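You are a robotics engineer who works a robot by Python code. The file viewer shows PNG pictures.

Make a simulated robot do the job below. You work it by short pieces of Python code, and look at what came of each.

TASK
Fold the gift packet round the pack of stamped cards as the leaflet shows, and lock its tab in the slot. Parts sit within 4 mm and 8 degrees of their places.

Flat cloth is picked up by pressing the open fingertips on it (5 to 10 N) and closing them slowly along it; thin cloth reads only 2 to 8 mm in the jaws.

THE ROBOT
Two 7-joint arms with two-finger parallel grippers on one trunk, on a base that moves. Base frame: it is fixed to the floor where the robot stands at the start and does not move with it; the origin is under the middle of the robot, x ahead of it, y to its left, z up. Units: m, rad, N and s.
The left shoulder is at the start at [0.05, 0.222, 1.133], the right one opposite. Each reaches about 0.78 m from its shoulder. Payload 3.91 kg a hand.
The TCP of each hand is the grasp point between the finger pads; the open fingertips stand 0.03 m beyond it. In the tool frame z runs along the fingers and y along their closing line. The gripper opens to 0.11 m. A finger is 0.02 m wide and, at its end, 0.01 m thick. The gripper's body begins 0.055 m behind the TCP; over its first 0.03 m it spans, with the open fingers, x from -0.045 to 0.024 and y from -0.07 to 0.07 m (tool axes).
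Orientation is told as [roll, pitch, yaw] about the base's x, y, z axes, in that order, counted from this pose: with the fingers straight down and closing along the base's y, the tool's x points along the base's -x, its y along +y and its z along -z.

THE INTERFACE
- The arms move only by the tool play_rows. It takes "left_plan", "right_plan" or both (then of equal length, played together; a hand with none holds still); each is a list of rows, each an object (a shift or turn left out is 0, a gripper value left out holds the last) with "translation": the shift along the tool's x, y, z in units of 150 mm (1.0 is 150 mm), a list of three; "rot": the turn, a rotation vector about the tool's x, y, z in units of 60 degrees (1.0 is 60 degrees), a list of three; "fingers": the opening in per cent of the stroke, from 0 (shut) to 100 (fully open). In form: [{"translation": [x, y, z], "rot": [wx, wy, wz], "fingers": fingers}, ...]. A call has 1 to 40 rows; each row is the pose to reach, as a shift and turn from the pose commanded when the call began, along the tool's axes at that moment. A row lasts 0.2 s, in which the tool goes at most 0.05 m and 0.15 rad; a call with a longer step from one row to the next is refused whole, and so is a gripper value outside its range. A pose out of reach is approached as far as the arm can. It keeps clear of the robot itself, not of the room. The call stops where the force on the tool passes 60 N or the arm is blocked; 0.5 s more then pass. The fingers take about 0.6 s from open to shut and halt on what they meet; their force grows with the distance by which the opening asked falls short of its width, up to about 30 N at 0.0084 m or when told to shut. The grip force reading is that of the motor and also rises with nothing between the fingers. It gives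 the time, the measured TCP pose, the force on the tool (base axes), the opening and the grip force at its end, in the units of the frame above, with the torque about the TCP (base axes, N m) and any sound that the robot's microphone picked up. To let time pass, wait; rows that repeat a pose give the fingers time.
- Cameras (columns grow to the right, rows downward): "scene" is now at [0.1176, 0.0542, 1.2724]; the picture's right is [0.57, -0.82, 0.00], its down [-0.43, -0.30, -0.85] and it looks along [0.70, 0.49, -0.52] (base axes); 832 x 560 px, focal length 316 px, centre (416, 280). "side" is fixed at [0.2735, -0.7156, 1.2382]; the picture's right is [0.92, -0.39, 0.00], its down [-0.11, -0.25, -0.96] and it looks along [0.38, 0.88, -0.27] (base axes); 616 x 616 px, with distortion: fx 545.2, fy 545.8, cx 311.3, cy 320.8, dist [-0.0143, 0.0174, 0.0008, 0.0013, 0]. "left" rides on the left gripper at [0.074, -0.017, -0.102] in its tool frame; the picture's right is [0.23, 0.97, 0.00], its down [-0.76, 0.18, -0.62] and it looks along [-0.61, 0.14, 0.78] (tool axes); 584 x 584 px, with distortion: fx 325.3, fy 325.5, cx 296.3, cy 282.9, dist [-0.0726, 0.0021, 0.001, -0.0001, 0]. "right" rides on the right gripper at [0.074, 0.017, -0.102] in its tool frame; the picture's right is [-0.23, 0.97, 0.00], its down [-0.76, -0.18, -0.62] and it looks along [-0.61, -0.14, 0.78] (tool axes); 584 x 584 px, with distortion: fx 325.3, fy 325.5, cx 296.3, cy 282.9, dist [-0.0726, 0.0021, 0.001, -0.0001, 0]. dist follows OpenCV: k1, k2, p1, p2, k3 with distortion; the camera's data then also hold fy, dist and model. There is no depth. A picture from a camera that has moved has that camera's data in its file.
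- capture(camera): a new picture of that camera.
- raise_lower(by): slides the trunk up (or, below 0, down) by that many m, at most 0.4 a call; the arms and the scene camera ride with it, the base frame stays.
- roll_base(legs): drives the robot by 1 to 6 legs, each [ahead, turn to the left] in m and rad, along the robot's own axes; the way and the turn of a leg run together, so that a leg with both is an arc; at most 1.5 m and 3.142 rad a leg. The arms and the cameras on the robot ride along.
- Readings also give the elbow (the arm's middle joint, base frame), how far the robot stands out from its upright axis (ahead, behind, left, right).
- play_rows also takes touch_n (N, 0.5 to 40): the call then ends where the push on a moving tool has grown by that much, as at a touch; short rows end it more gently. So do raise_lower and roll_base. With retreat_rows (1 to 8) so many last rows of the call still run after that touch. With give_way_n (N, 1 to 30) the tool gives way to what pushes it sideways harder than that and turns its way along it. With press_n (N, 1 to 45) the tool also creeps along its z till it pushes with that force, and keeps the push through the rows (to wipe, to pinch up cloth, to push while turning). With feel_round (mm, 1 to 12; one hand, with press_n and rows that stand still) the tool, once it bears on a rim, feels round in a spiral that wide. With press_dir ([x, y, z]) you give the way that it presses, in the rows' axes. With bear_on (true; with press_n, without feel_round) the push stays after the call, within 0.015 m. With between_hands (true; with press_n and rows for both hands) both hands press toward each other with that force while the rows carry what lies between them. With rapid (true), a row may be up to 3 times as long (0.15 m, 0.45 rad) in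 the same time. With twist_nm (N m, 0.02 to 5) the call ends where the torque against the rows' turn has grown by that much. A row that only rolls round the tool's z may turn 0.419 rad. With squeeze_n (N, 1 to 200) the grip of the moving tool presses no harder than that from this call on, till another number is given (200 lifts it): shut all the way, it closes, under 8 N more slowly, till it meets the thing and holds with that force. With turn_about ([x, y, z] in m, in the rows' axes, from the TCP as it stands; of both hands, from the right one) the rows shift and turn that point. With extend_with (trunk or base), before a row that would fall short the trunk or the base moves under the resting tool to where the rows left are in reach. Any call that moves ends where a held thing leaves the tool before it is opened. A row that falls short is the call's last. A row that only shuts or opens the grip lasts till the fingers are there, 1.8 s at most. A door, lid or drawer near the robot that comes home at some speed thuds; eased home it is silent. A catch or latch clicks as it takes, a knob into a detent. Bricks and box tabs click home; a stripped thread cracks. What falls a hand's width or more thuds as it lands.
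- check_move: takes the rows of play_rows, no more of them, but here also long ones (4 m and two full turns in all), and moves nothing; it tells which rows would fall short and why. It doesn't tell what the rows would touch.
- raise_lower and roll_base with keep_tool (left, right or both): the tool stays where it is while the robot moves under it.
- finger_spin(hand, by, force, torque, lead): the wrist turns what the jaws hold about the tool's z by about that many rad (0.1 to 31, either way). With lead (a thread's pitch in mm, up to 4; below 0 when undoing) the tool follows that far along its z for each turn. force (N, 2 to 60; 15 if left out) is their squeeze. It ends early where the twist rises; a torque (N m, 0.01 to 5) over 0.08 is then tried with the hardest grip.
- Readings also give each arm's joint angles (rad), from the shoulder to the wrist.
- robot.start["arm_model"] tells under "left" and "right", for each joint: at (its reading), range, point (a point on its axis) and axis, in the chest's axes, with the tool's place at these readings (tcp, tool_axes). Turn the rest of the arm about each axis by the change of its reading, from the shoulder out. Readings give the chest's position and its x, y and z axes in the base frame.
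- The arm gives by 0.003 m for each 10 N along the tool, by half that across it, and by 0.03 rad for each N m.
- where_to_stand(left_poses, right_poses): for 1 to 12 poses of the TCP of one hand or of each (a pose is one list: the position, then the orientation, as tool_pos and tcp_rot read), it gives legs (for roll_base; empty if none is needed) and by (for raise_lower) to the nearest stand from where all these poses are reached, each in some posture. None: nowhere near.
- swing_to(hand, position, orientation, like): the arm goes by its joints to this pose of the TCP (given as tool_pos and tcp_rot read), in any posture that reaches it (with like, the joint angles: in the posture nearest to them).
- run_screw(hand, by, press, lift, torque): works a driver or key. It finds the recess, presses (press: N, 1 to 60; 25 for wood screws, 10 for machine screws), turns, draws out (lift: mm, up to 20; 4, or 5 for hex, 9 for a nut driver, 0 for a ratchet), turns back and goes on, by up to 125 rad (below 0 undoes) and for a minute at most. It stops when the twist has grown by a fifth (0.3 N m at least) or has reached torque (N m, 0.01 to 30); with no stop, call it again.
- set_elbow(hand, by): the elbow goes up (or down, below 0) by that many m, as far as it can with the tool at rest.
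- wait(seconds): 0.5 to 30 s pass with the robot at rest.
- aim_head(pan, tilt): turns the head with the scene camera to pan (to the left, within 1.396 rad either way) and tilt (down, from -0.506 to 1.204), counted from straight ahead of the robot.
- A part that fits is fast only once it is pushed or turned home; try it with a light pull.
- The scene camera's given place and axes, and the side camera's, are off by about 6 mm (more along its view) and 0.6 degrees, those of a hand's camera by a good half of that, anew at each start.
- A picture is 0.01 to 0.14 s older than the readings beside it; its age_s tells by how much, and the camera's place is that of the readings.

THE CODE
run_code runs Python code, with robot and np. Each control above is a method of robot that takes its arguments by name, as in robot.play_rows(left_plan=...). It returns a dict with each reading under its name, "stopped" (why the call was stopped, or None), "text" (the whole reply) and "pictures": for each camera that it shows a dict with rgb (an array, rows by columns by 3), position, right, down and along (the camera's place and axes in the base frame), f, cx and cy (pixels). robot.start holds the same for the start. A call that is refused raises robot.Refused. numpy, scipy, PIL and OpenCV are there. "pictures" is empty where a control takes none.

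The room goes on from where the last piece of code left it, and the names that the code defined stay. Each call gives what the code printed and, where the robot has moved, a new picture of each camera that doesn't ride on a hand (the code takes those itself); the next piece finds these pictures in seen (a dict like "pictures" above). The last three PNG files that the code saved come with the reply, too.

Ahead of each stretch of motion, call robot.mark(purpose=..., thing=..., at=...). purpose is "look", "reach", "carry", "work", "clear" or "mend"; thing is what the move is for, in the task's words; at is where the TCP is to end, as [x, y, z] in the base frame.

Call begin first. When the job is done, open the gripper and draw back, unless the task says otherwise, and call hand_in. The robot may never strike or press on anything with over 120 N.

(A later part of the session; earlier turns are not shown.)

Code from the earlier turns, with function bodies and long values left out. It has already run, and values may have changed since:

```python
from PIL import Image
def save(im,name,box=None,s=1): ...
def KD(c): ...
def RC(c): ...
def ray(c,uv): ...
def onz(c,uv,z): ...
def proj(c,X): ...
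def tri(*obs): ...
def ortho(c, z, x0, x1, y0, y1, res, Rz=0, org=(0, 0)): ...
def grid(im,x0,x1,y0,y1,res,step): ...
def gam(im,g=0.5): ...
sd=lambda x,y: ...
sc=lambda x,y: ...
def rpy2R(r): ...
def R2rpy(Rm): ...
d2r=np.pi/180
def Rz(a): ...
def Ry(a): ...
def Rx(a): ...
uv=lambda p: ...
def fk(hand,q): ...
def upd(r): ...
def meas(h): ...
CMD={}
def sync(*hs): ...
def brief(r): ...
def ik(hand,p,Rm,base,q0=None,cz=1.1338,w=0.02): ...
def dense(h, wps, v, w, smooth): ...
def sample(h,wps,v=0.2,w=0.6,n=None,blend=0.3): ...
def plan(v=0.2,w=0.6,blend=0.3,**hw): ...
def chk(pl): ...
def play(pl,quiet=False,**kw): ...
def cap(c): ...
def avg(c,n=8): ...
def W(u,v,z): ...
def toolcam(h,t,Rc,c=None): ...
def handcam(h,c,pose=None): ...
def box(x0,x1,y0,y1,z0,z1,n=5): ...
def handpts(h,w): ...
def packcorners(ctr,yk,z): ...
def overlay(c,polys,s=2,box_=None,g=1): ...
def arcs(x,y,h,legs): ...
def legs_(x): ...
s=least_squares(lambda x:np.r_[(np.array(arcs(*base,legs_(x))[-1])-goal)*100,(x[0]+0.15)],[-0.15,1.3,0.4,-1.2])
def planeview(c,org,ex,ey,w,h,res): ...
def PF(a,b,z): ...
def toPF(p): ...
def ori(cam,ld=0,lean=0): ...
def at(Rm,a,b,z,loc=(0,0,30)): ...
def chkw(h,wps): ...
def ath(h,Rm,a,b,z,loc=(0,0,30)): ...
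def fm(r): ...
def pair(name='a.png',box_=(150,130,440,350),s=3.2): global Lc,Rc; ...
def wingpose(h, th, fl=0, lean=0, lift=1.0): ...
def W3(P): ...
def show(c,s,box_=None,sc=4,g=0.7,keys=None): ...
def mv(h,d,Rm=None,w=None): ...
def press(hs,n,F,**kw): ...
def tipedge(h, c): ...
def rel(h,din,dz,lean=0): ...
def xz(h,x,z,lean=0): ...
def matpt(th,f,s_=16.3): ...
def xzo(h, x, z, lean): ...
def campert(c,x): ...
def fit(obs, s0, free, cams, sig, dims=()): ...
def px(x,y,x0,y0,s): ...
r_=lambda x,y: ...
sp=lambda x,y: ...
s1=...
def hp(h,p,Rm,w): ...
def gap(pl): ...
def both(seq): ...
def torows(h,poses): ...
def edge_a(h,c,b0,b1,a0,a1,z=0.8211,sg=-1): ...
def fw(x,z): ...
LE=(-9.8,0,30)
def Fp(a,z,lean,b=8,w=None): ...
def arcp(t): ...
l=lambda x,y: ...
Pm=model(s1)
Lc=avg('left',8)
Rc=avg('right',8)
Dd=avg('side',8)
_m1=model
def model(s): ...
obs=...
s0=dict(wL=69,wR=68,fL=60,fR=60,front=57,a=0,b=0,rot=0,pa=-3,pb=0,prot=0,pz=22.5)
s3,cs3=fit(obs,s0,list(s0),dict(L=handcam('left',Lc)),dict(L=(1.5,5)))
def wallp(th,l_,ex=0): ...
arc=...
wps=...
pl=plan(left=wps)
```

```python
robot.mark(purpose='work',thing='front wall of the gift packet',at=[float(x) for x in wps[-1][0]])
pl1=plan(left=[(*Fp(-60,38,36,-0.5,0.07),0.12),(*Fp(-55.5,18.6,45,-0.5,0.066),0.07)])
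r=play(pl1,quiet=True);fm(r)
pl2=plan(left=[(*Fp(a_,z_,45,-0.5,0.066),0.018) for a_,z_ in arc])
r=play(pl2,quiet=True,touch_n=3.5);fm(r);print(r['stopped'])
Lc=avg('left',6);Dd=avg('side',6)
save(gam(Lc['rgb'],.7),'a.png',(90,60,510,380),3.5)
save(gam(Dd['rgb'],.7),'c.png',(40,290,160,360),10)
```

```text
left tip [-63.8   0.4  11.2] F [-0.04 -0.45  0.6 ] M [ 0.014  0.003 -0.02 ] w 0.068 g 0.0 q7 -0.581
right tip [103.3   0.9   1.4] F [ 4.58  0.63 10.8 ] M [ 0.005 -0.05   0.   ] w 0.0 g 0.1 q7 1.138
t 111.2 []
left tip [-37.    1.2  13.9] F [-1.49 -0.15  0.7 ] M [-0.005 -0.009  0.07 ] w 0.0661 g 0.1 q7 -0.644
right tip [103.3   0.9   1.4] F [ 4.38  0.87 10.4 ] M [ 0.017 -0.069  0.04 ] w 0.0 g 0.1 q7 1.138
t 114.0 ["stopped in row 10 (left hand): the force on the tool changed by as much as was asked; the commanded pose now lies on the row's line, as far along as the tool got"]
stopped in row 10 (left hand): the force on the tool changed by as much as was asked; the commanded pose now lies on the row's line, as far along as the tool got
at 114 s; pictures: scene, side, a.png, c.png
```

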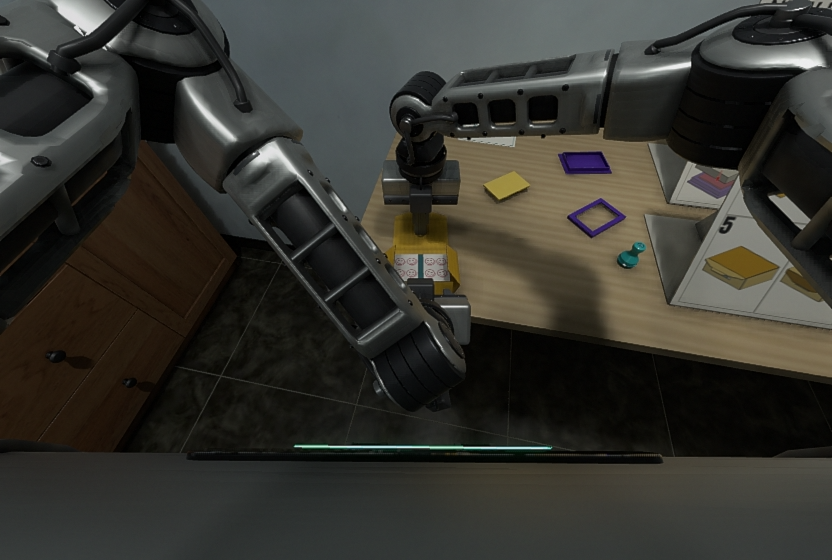

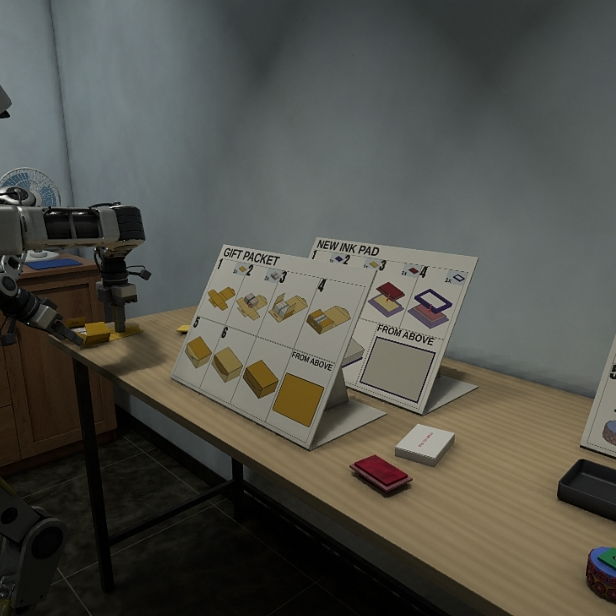

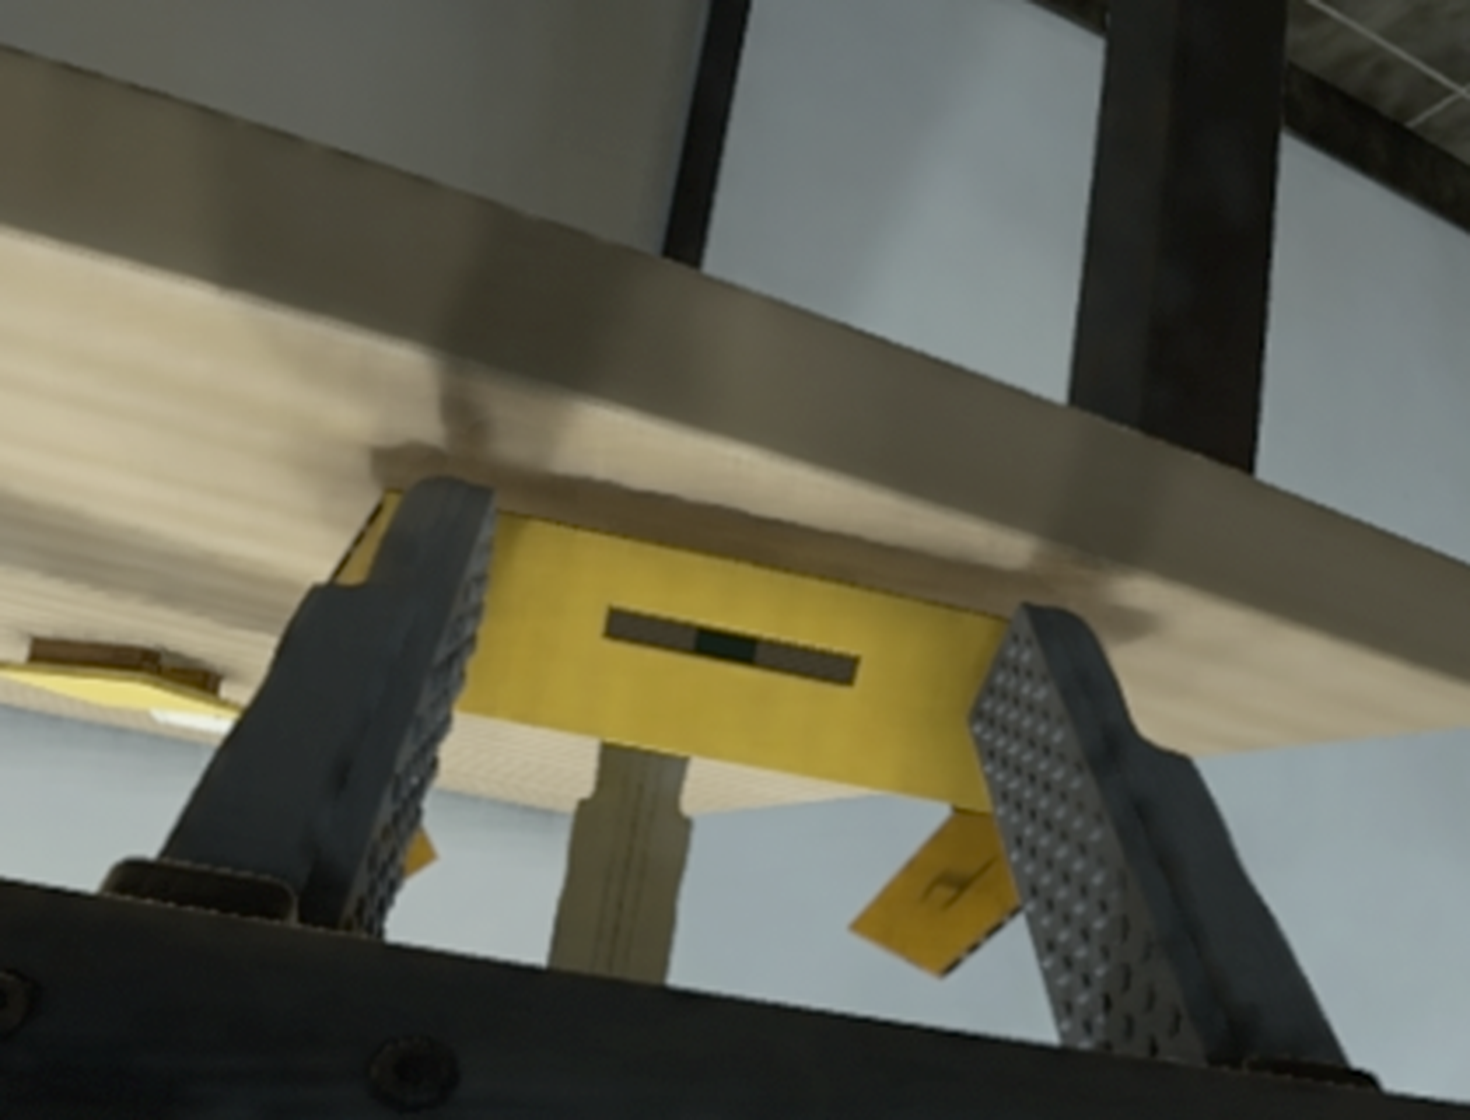

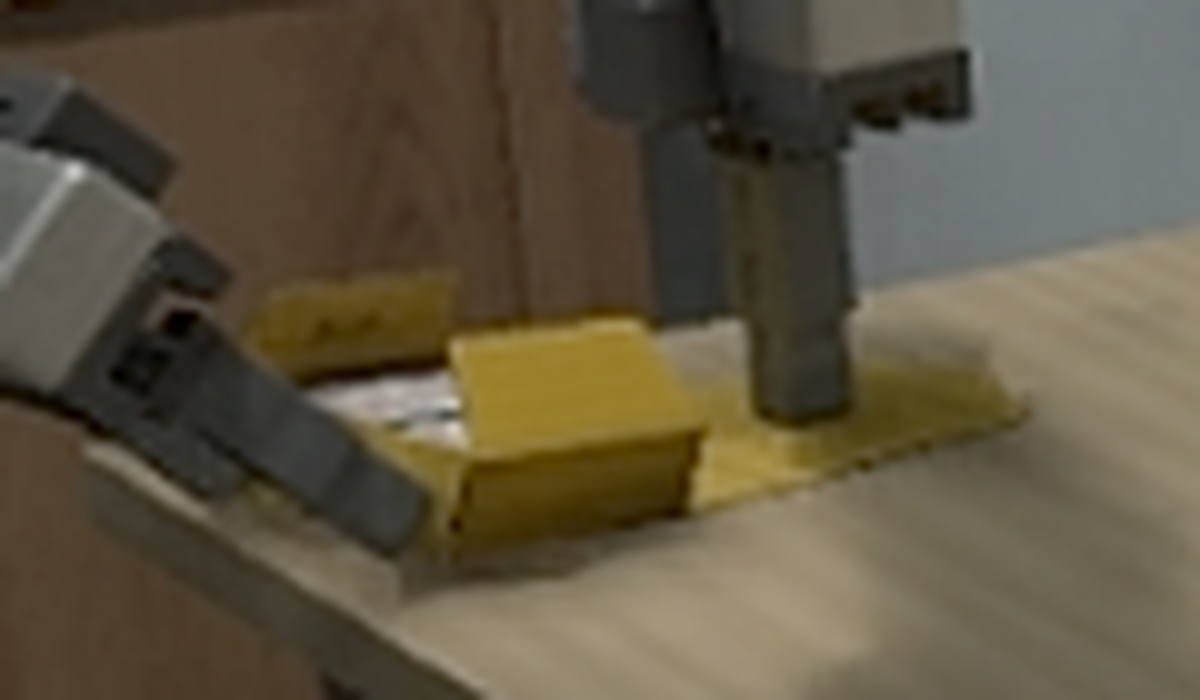

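```python
l=lambda x,y:px(x,y,90,60,3.5)
print(toPF(CMD['left'][0]+CMD['left'][1]@np.array(LE)/1000))
obs=[('L','slot',0,l(610,606)),('L','slot',1,l(603,637)),('L','slot',2,l(855,686)),('L','slot',3,l(860,655)),('L','front',0,l(388,490)),('L','fL',1,l(942,977)),('L','fL',2,l(850,928)),('L','fR',2,l(437,855))]
s0=dict(s3);s0.update(front=95,pitch=5)
s4,cs4=fit(obs,s0,['front','pitch'],dict(L=handcam('left',Lc)),dict(L=(1.5,8)))
Image.fromarray(show(cs4['L'],s4,(90,60,510,380),4)).save('a.png')
Sc=avg('scene',8);save(gam(Sc['rgb'],.7),'b.png',(370,190,490,320),10)
```

```text
[-30.0818   1.1832  20.7928]
{'wL': np.float64(68.3), 'wR': np.float64(68.1), 'fL': np.float64(60.3), 'fR': np.float64(60.1), 'front': np.float64(115.6), 'a': np.float64(0.1), 'b': np.float64(-0.6), 'rot': np.float64(0.4), 'pa': np.float64(-2.3), 'pb': np.float64(0.2), 'prot': np.float64(-1.0), 'pz': np.float64(21.8), 'pitch': np.float64(6.2)} {} rms px 0.58 {'L': array([ 3. , -0.7, -0.2, -1.3, -3.5,  1. ])}
at 114 s; pictures: a.png, b.png
```

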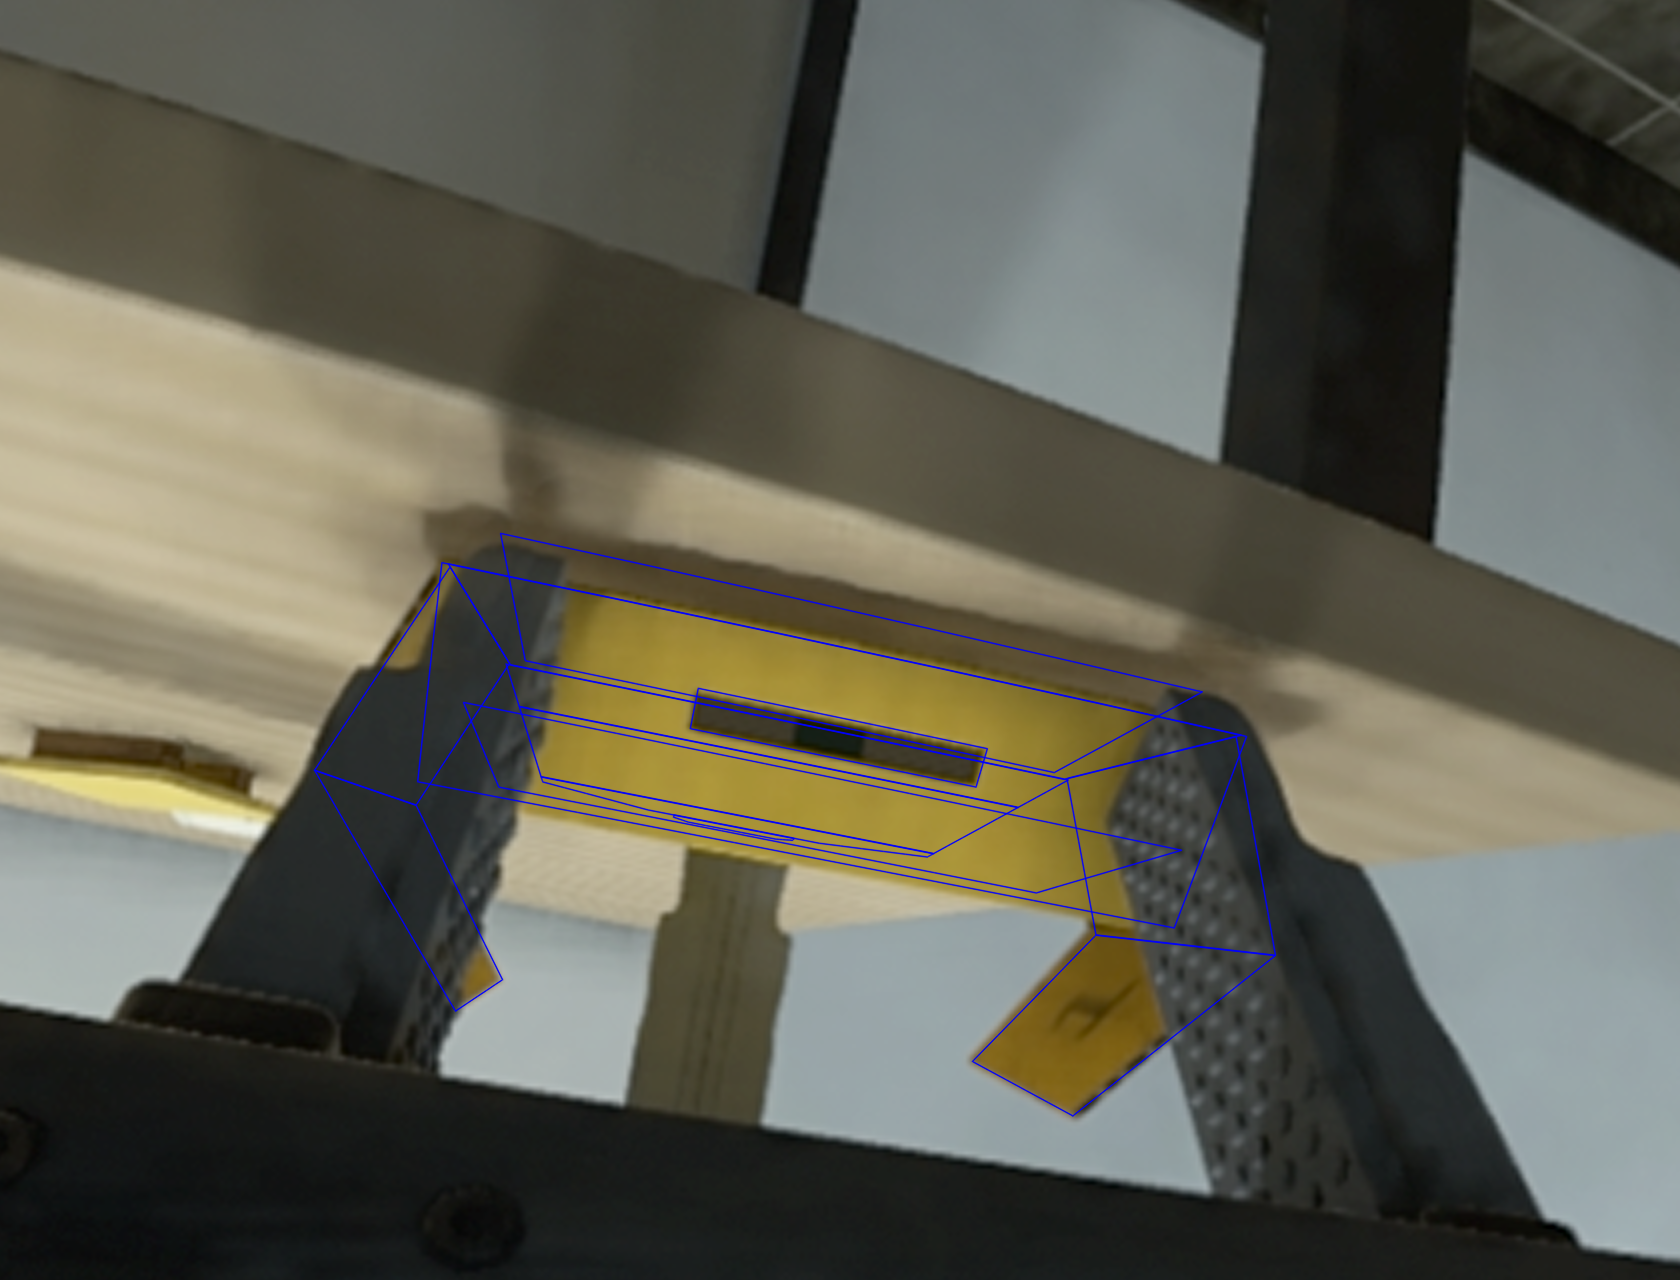

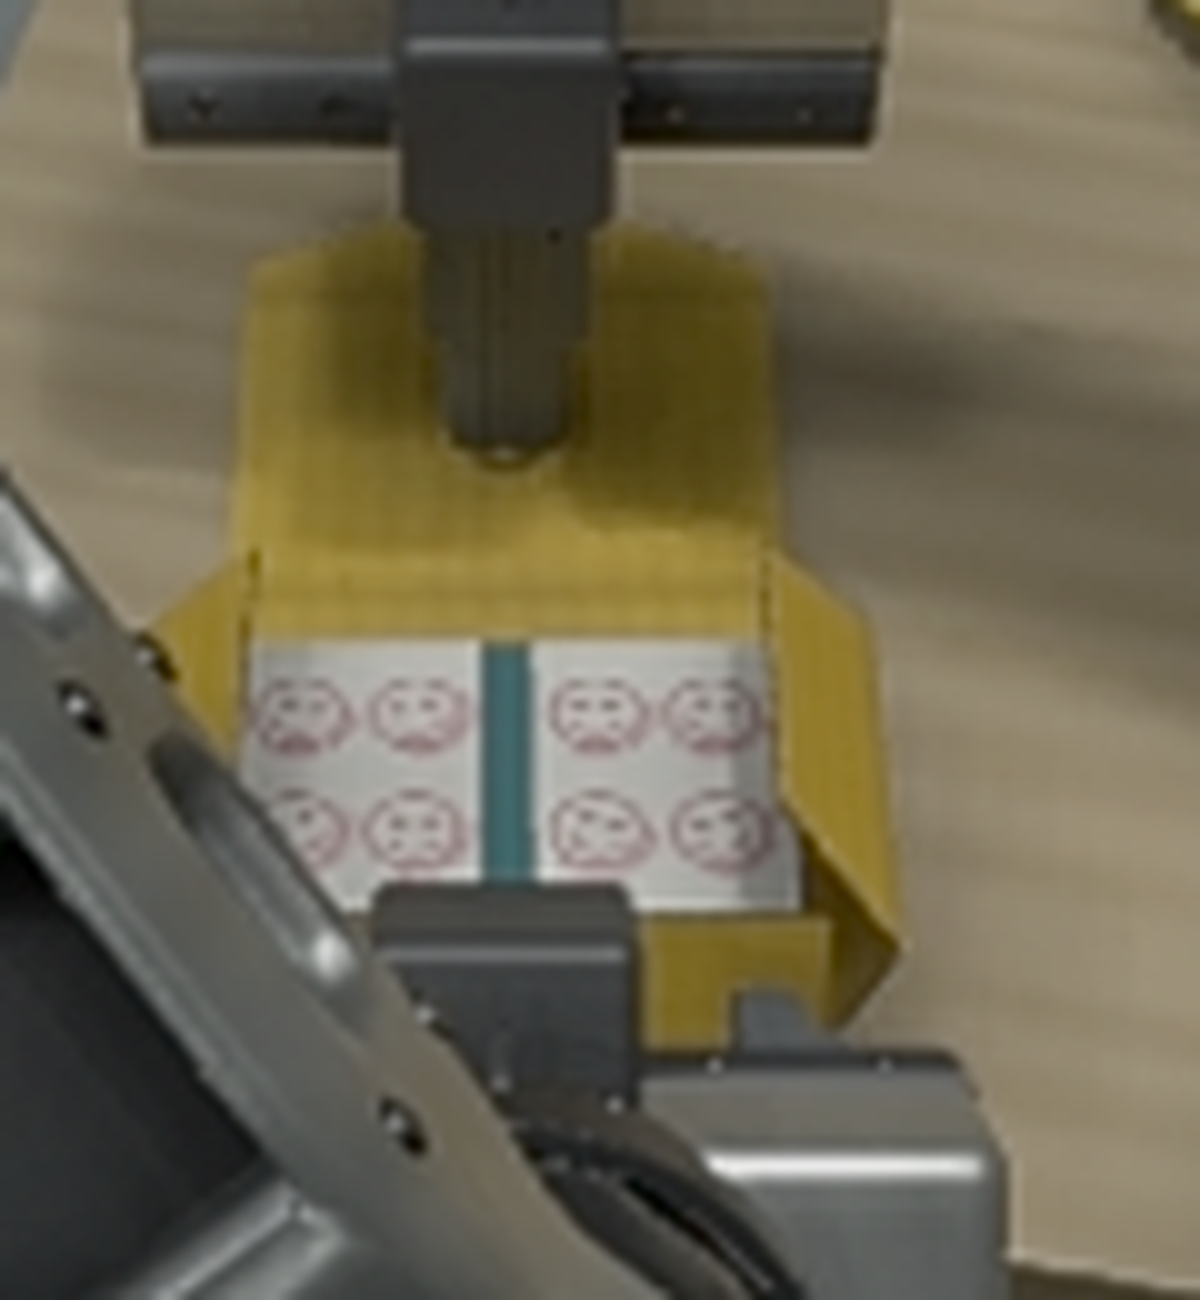

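```python
g_=lambda x,y:px(x,y,370,190,10)
obs2=obs+[('S','front',1,g_(828,918)),('S','wR',1,g_(902,945)),('S','fR',1,g_(779,795)),('S','fR',2,g_(768,558)),('S','wR',2,g_(866,620)),('S','fL',2,g_(254,550)),('S','lip',1,g_(772,268)),('S','lip',4,g_(252,268))]
print({k:Sc[k] for k in Sc if k not in('rgb',)})
s4,cs4=fit(obs2,s0,['front','pitch'],dict(L=handcam('left',Lc),S=Sc),dict(L=(2.,8),S=(6,10)))
Image.fromarray(show(cs4['S'],s4,(370,190,490,320),10)).save('a.png')
```

```text
{'position': array([0.0329, 0.5827, 1.2445]), 'right': array([ 0.5211, -0.8535,  0.    ]), 'down': array([-0.7179, -0.4384, -0.5408]), 'along': array([ 0.4616,  0.2818, -0.8412]), 'f': 315.8, 'cx': 416.0, 'cy': 280.0, 'age_s': 0.035}
{'wL': np.float64(68.3), 'wR': np.float64(68.1), 'fL': np.float64(60.3), 'fR': np.float64(60.1), 'front': np.float64(110.3), 'a': np.float64(0.1), 'b': np.float64(-0.6), 'rot': np.float64(0.4), 'pa': np.float64(-2.3), 'pb': np.float64(0.2), 'prot': np.float64(-1.0), 'pz': np.float64(21.8), 'pitch': np.float64(6.1)} {} rms px 0.58 {'L': array([ 2.9, -0.7,  0.1, -1.5, -1.9,  0.9]), 'S': array([-3.6, -2.4,  0.5,  5.8,  4. , 10.7])}
at 114 s; pictures: a.png
```

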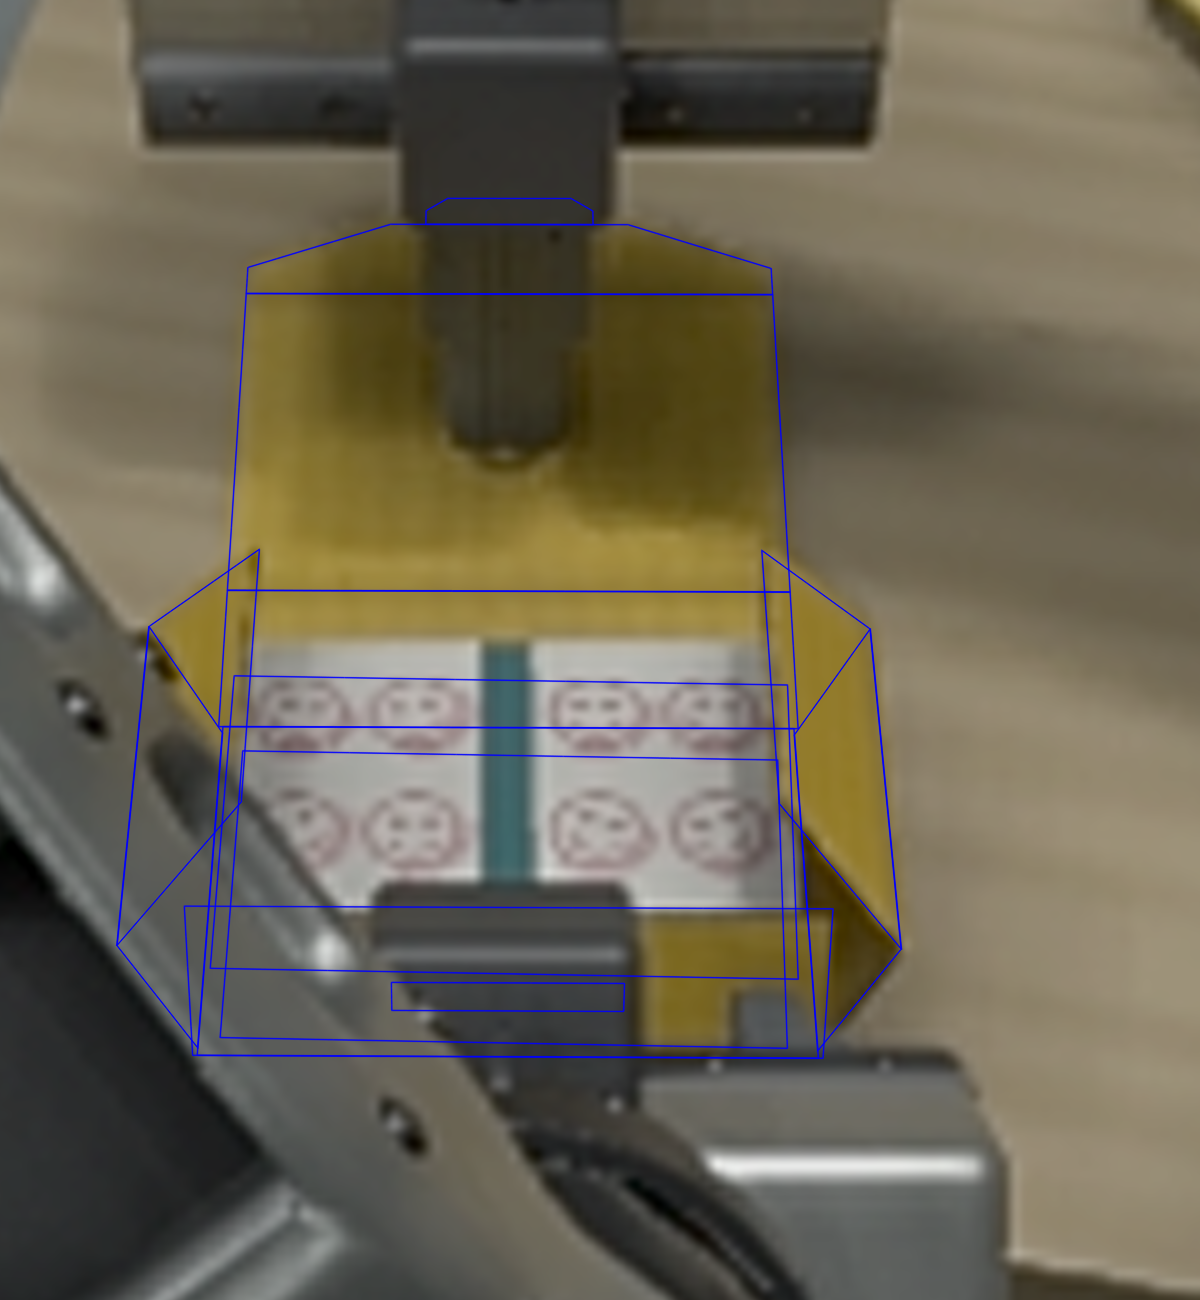

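```python
CMD['left']=Fp(-27.9,20.2,45,-0.5)[:2]
TE=(9.8,0,30)
def Ft(a,z,lean,w,b=-0.5):
    Rm=ori(180,180,lean);return (at(Rm,a,b,z,TE),Rm,w)
wps=[(*Fp(-35,20.5,45,-0.5,0.066),0.025),(*Fp(-43,23,45,-0.5,0.068),0.04),(*Fp(-44,42,45,-0.5,0.082),0.08),(*Ft(-43,49,45,0.090),0.1),(*Ft(-22,48.5,45,0.088),0.07),
 (*Ft(-22,47,45,0.080),0.01),(*Ft(-22,44.2,45,0.065),0.008),(*Ft(-22,38.8,45,0.051),0.014),(*Ft(-22,30.5,45,0.041),0.02),(*Ft(-22,25.2,45,0.039),0.018)]
pl=plan(left=wps);chk(pl);print(gap(pl))
for p,Rm,f in pl['left']: print(toPF(p+Rm@np.array(TE)/1000).round(1),round(f*1000,1))
```

```text
n 16 every row is in reach
[109. 113. 116. 113. 103.  89.  77.  72.  72.  72.  72.  74.  75.  77.  79.  80.]
[-43.5  -0.5   6.4] 66.0
[-48.3  -0.5   6.9] 66.2
[-54.3  -0.5  10.1] 68.6
[-56.9  -0.5  21.3] 76.7
[-51.   -0.5  37.3] 85.4
[-38.9  -0.5  47.3] 88.9
[-26.7  -0.5  48.4] 87.3
[-22.   -0.5  47.1] 80.3
[-22.   -0.5  45.4] 71.3
[-22.   -0.5  43.4] 63.3
[-22.   -0.5  40.7] 55.9
[-22.   -0.5  37.4] 49.7
[-22.   -0.5  33.5] 44.7
[-22.   -0.5  29.7] 41.1
[-22.   -0.5  26.5] 39.5
[-22.   -0.5  25.2] 39.0
at 114 s; pictures: scene, side
```

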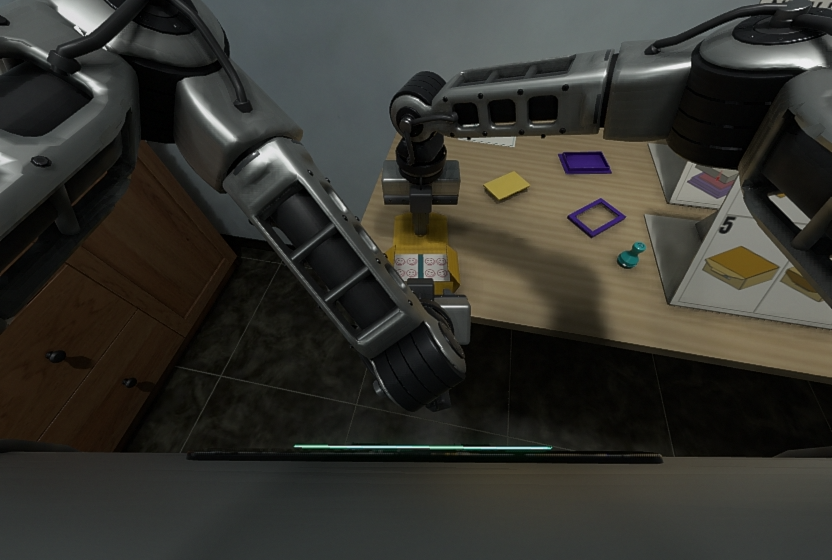

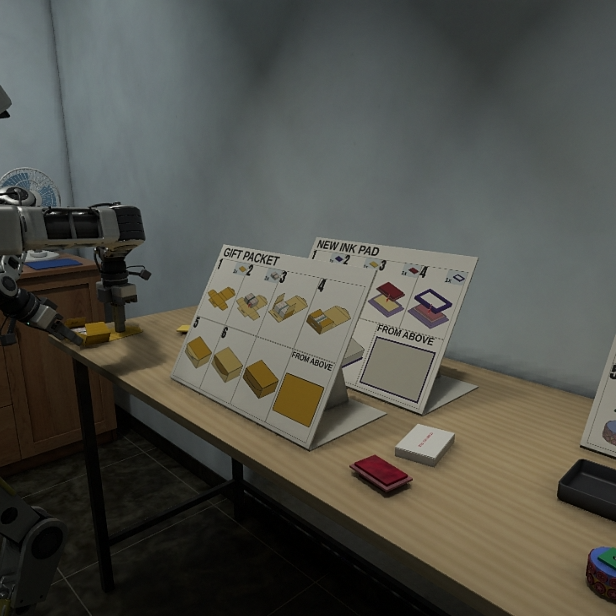

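```python
robot.mark(purpose='reach',thing='top flaps of the gift packet',at=[float(x) for x in wps[4][0]])
pl=plan(left=wps[:5]);r=play(pl,quiet=True);fm(r)
Lc=avg('left',6);Dd=avg('side',6);Sc=avg('scene',6)
save(gam(Lc['rgb'],.7),'a.png',(90,60,510,380),3.5)
save(gam(Sc['rgb'],.7),'b.png',(370,190,490,320),8)
save(gam(Dd['rgb'],.7),'c.png',(40,290,160,360),10)
```

```text
left tip [-16.4   1.2  55. ] F [ 0.1   0.17 -0.1 ] M [ 0.007  0.031 -0.01 ] w 0.088 g 0.1 q7 -0.742
right tip [103.3   0.9   1.5] F [3.81 0.51 9.8 ] M [ 0.032 -0.043  0.01 ] w 0.0 g 0.1 q7 1.136
t 116.3 []
at 116 s; pictures: scene, side, a.png, b.png, c.png
```

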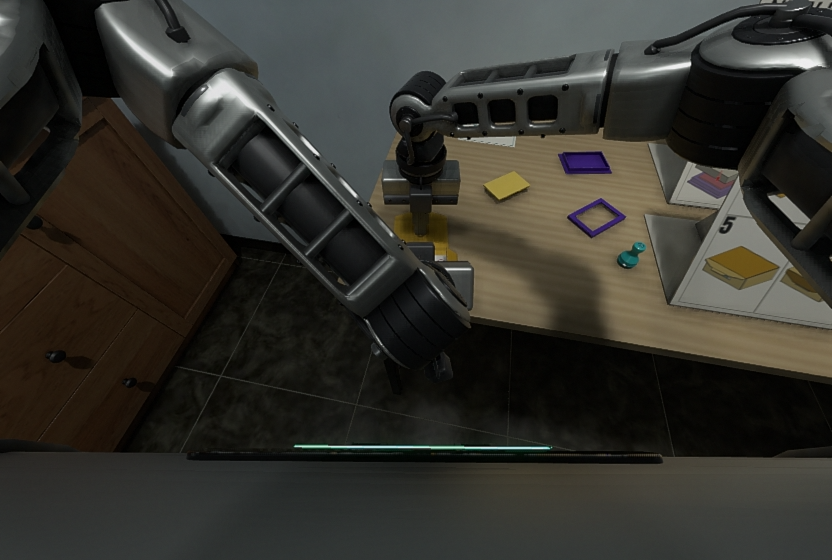

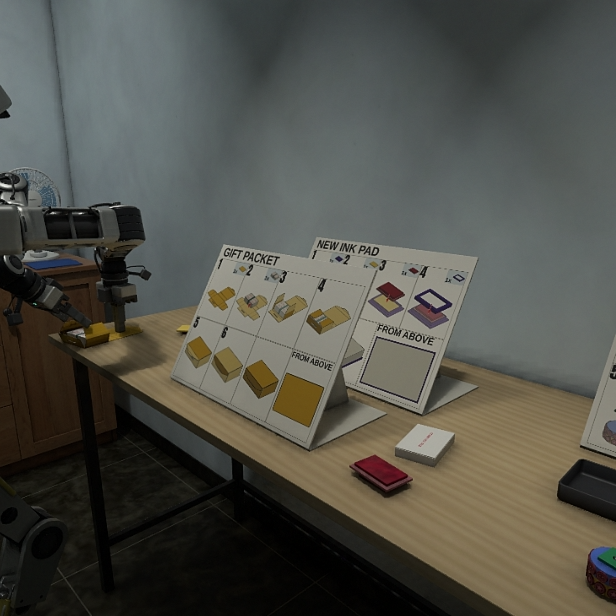

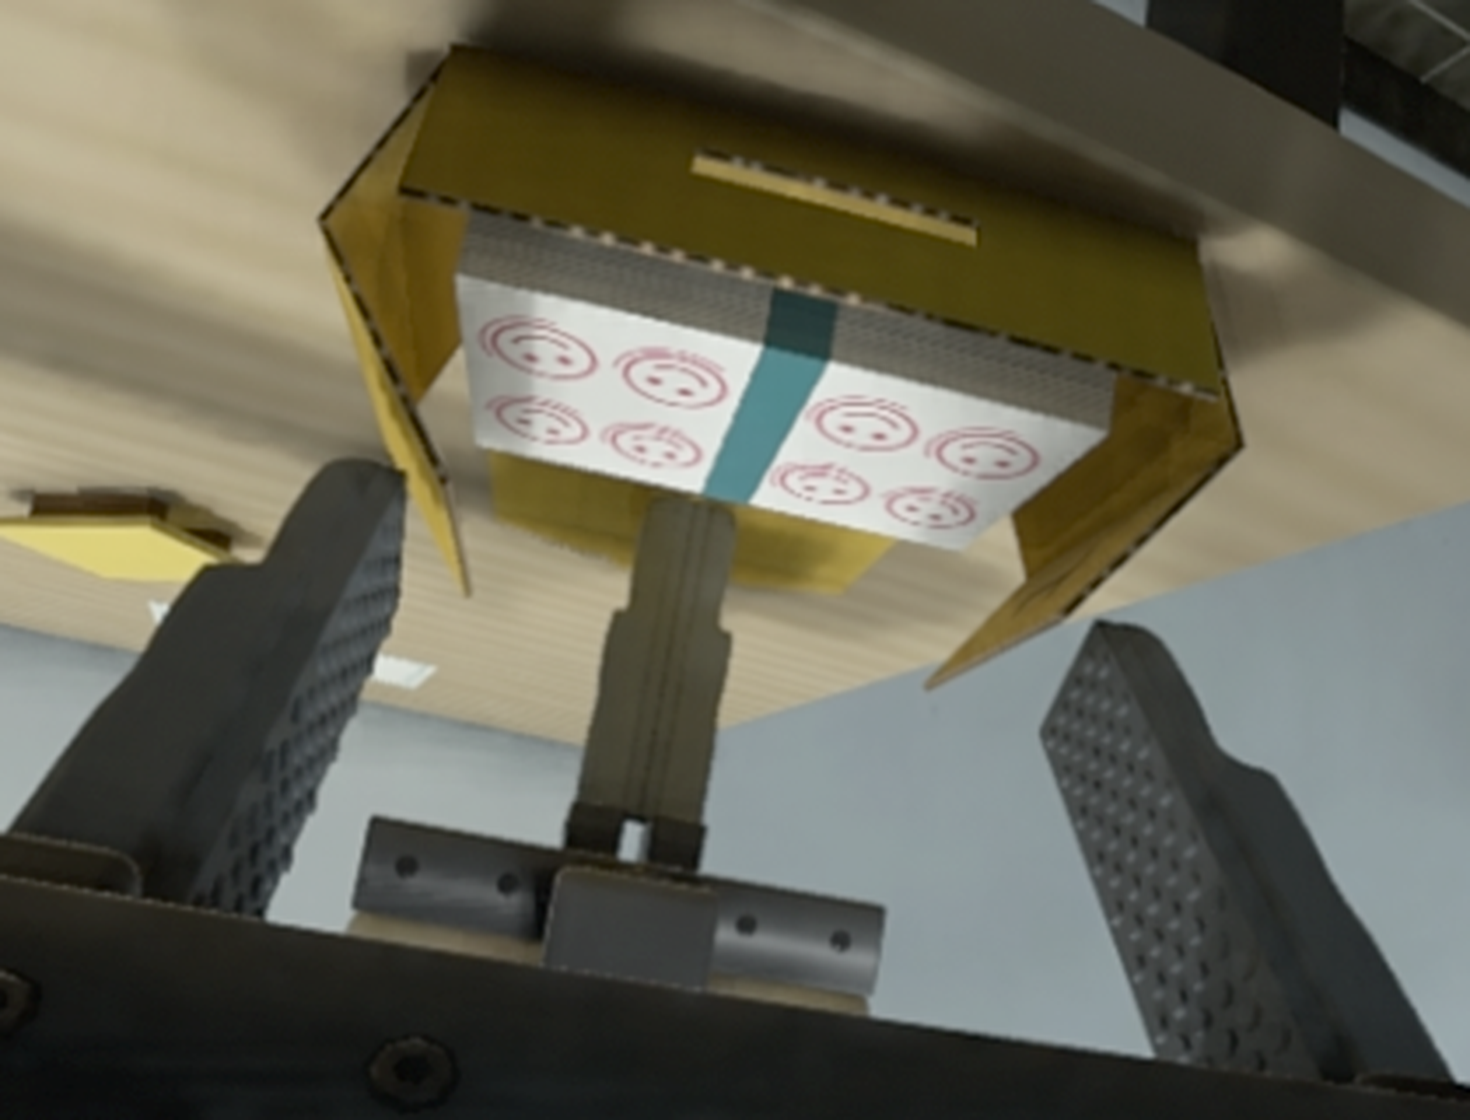

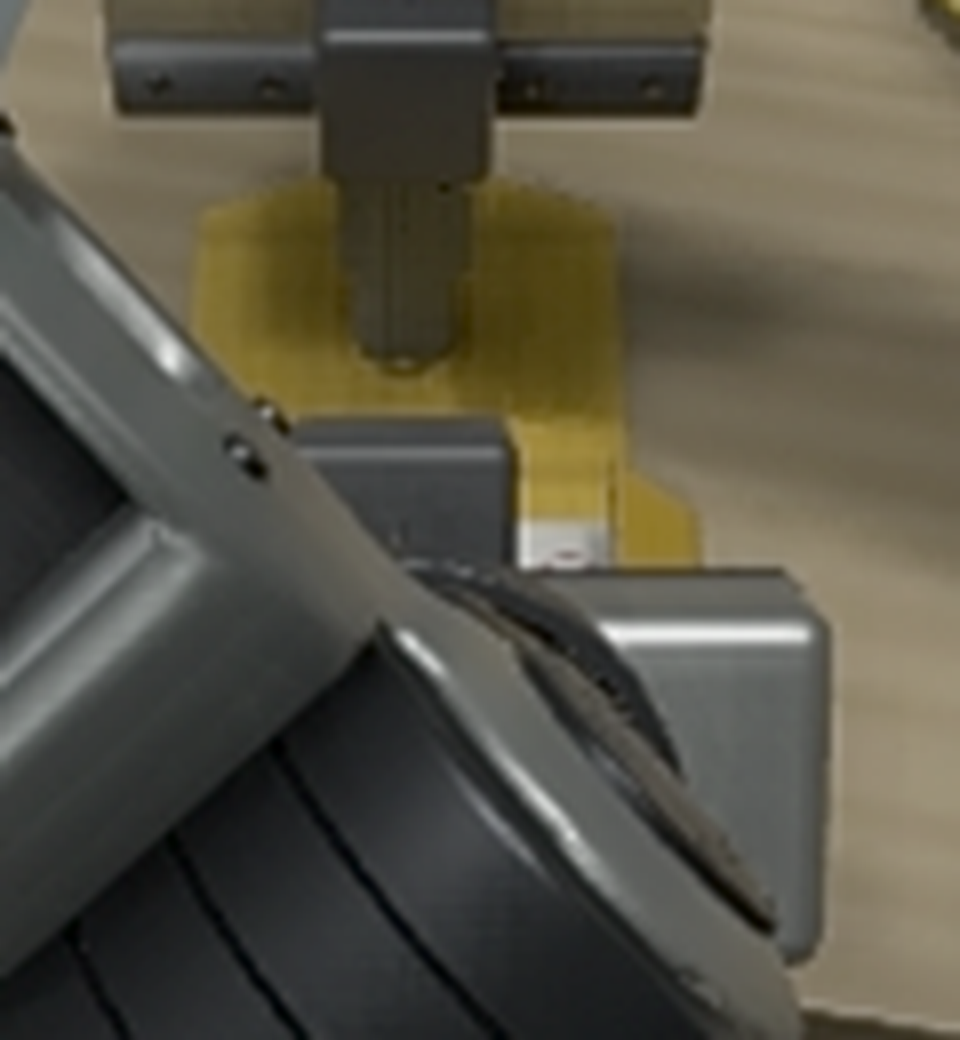

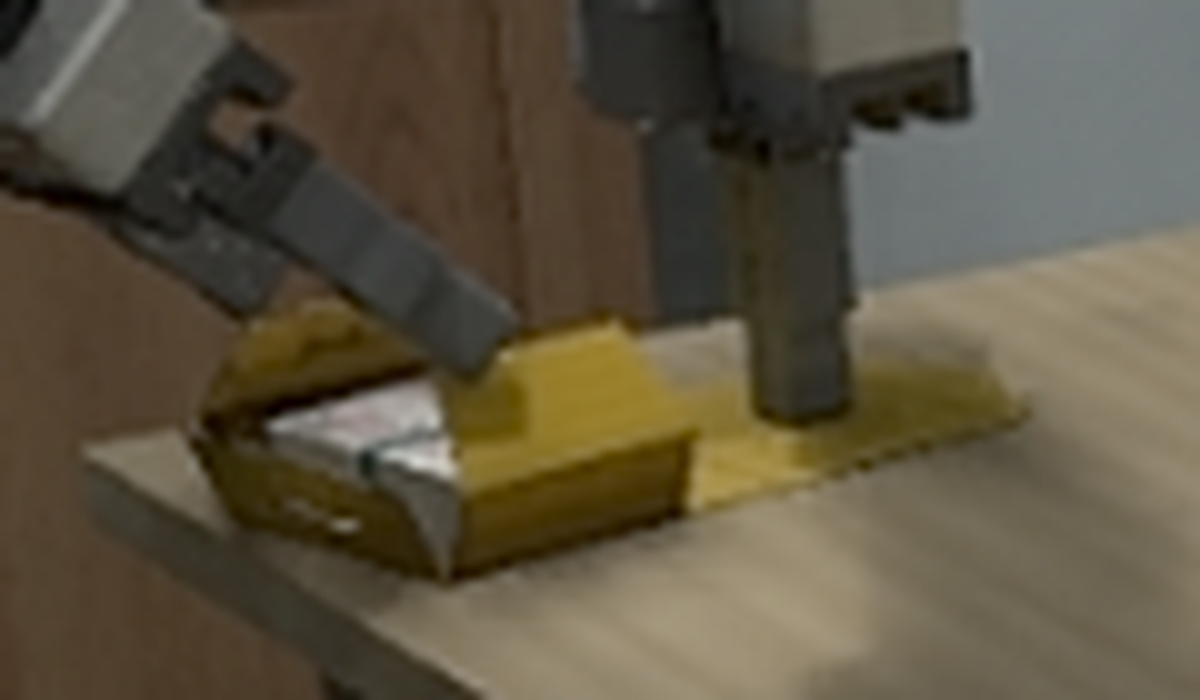

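```python
l=lambda x,y:px(x,y,90,60,3.5)
obs=[('L','front',0,l(451,46)),('L','front',1,l(400,190)),('L','front',2,l(1218,398)),('L','front',3,l(1196,240)),('L','wR',1,l(321,220)),('L','wL',1,l(1241,446)),('L','fR',1,l(447,483)),('L','fR',2,l(468,596)),('L','fL',1,l(1064,615)),('L','fL',2,l(927,688)),
('L','pack',0,l(457,274)),('L','pack',1,l(477,444)),('L','pack',2,l(965,549)),('L','pack',3,l(1110,430)),('L','lip',4,l(840,592))]
s0=dict(s3);s0.update(front=75,pa=1,prot=0)
s5,cs5=fit(obs,s0,['wL','wR','fL','fR','front','pa','pb','prot','pz','a','b','rot'],dict(L=handcam('left',Lc)),dict(L=(1.,5)))
Image.fromarray(show(cs5['L'],s5,(90,60,510,380),4)).save('a.png')
```

```text
{'wL': np.float64(68.4), 'wR': np.float64(68.1), 'fL': np.float64(57.8), 'fR': np.float64(58.7), 'front': np.float64(72.5), 'a': np.float64(-0.3), 'b': np.float64(-0.6), 'rot': np.float64(-0.6), 'pa': np.float64(6.4), 'pb': np.float64(0.7), 'prot': np.float64(0.5), 'pz': np.float64(22.2)} {} rms px 0.42 {'L': array([-0. ,  0. ,  1.1,  1.7,  7.9,  0. ])}
at 116 s; pictures: a.png
```

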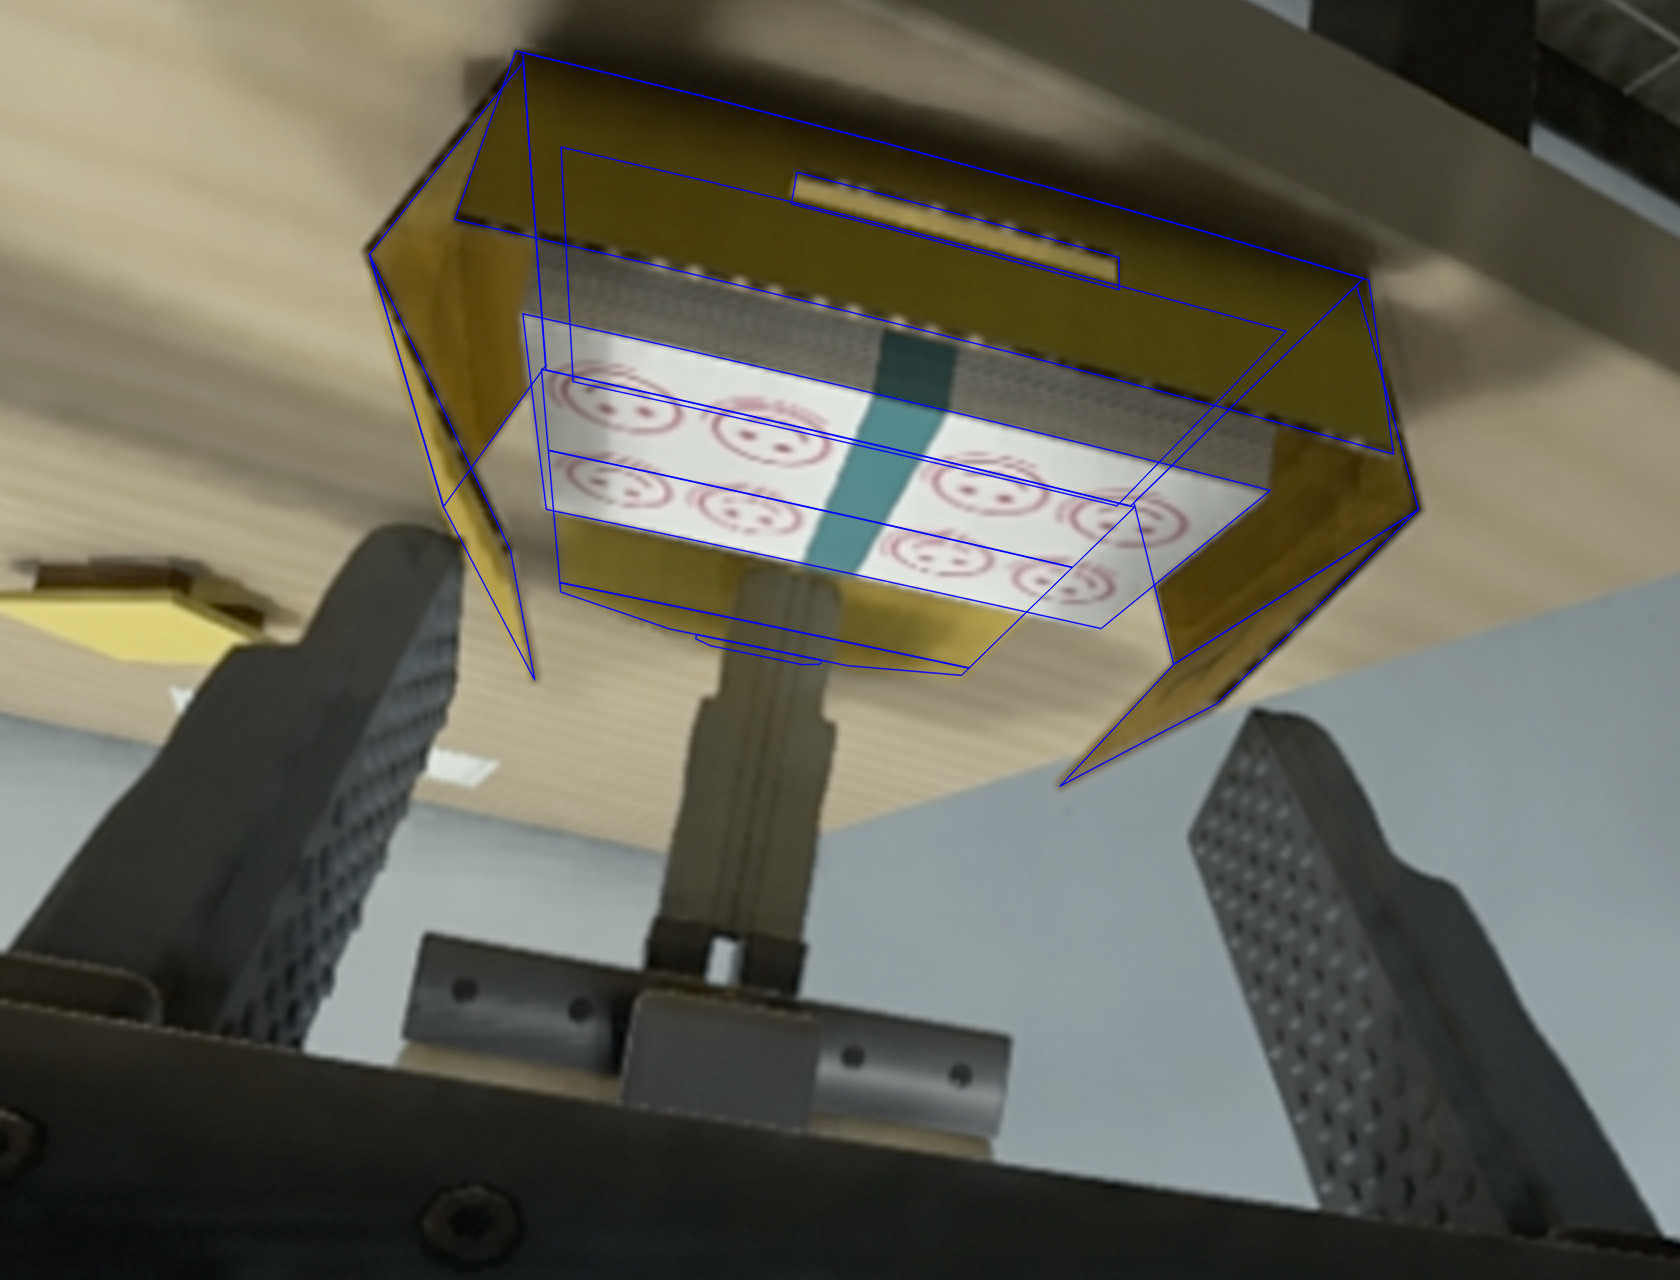

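```python
wps=[(*Ft(-20,55,45,0.086),0.05),(*Ft(5,56,45,0.034),0.04),(*Ft(34,40,45,0.028),0.1),(*Ft(44.5,26,45,0.028),0.08),(*Ft(44,16,45,0.028),0.05),(*Ft(41,16,45,0.028),0.025),(*Ft(34.3,16,45,0.028),0.012)]
pl=plan(left=wps);chk(pl);print(gap(pl))
for p,Rm,f in pl['left']: print(toPF(p+Rm@np.array(TE)/1000).round(1),round(f*1000,1))
```

```text
n 13 every row is in reach
[71. 64. 55. 47. 38. 32. 30. 34. 35. 37. 40. 42. 43.]
[-20.8  -0.5  51.2] 86.5
[-15.9  -0.5  54.8] 77.4
[-8.5 -0.5 55.5] 62.0
[-0.8 -0.5 55.7] 46.1
[10.1 -0.5 52.7] 34.6
[25.5 -0.5 44.4] 29.8
[38.3 -0.5 33.7] 28.1
[43.6 -0.5 22.8] 28.0
[42.3 -0.5 16.8] 28.0
[39.4 -0.5 16. ] 28.0
[37.1 -0.5 16. ] 28.0
[35.1 -0.5 16. ] 28.0
[34.3 -0.5 16. ] 28.0
at 116 s; pictures: scene, side
```

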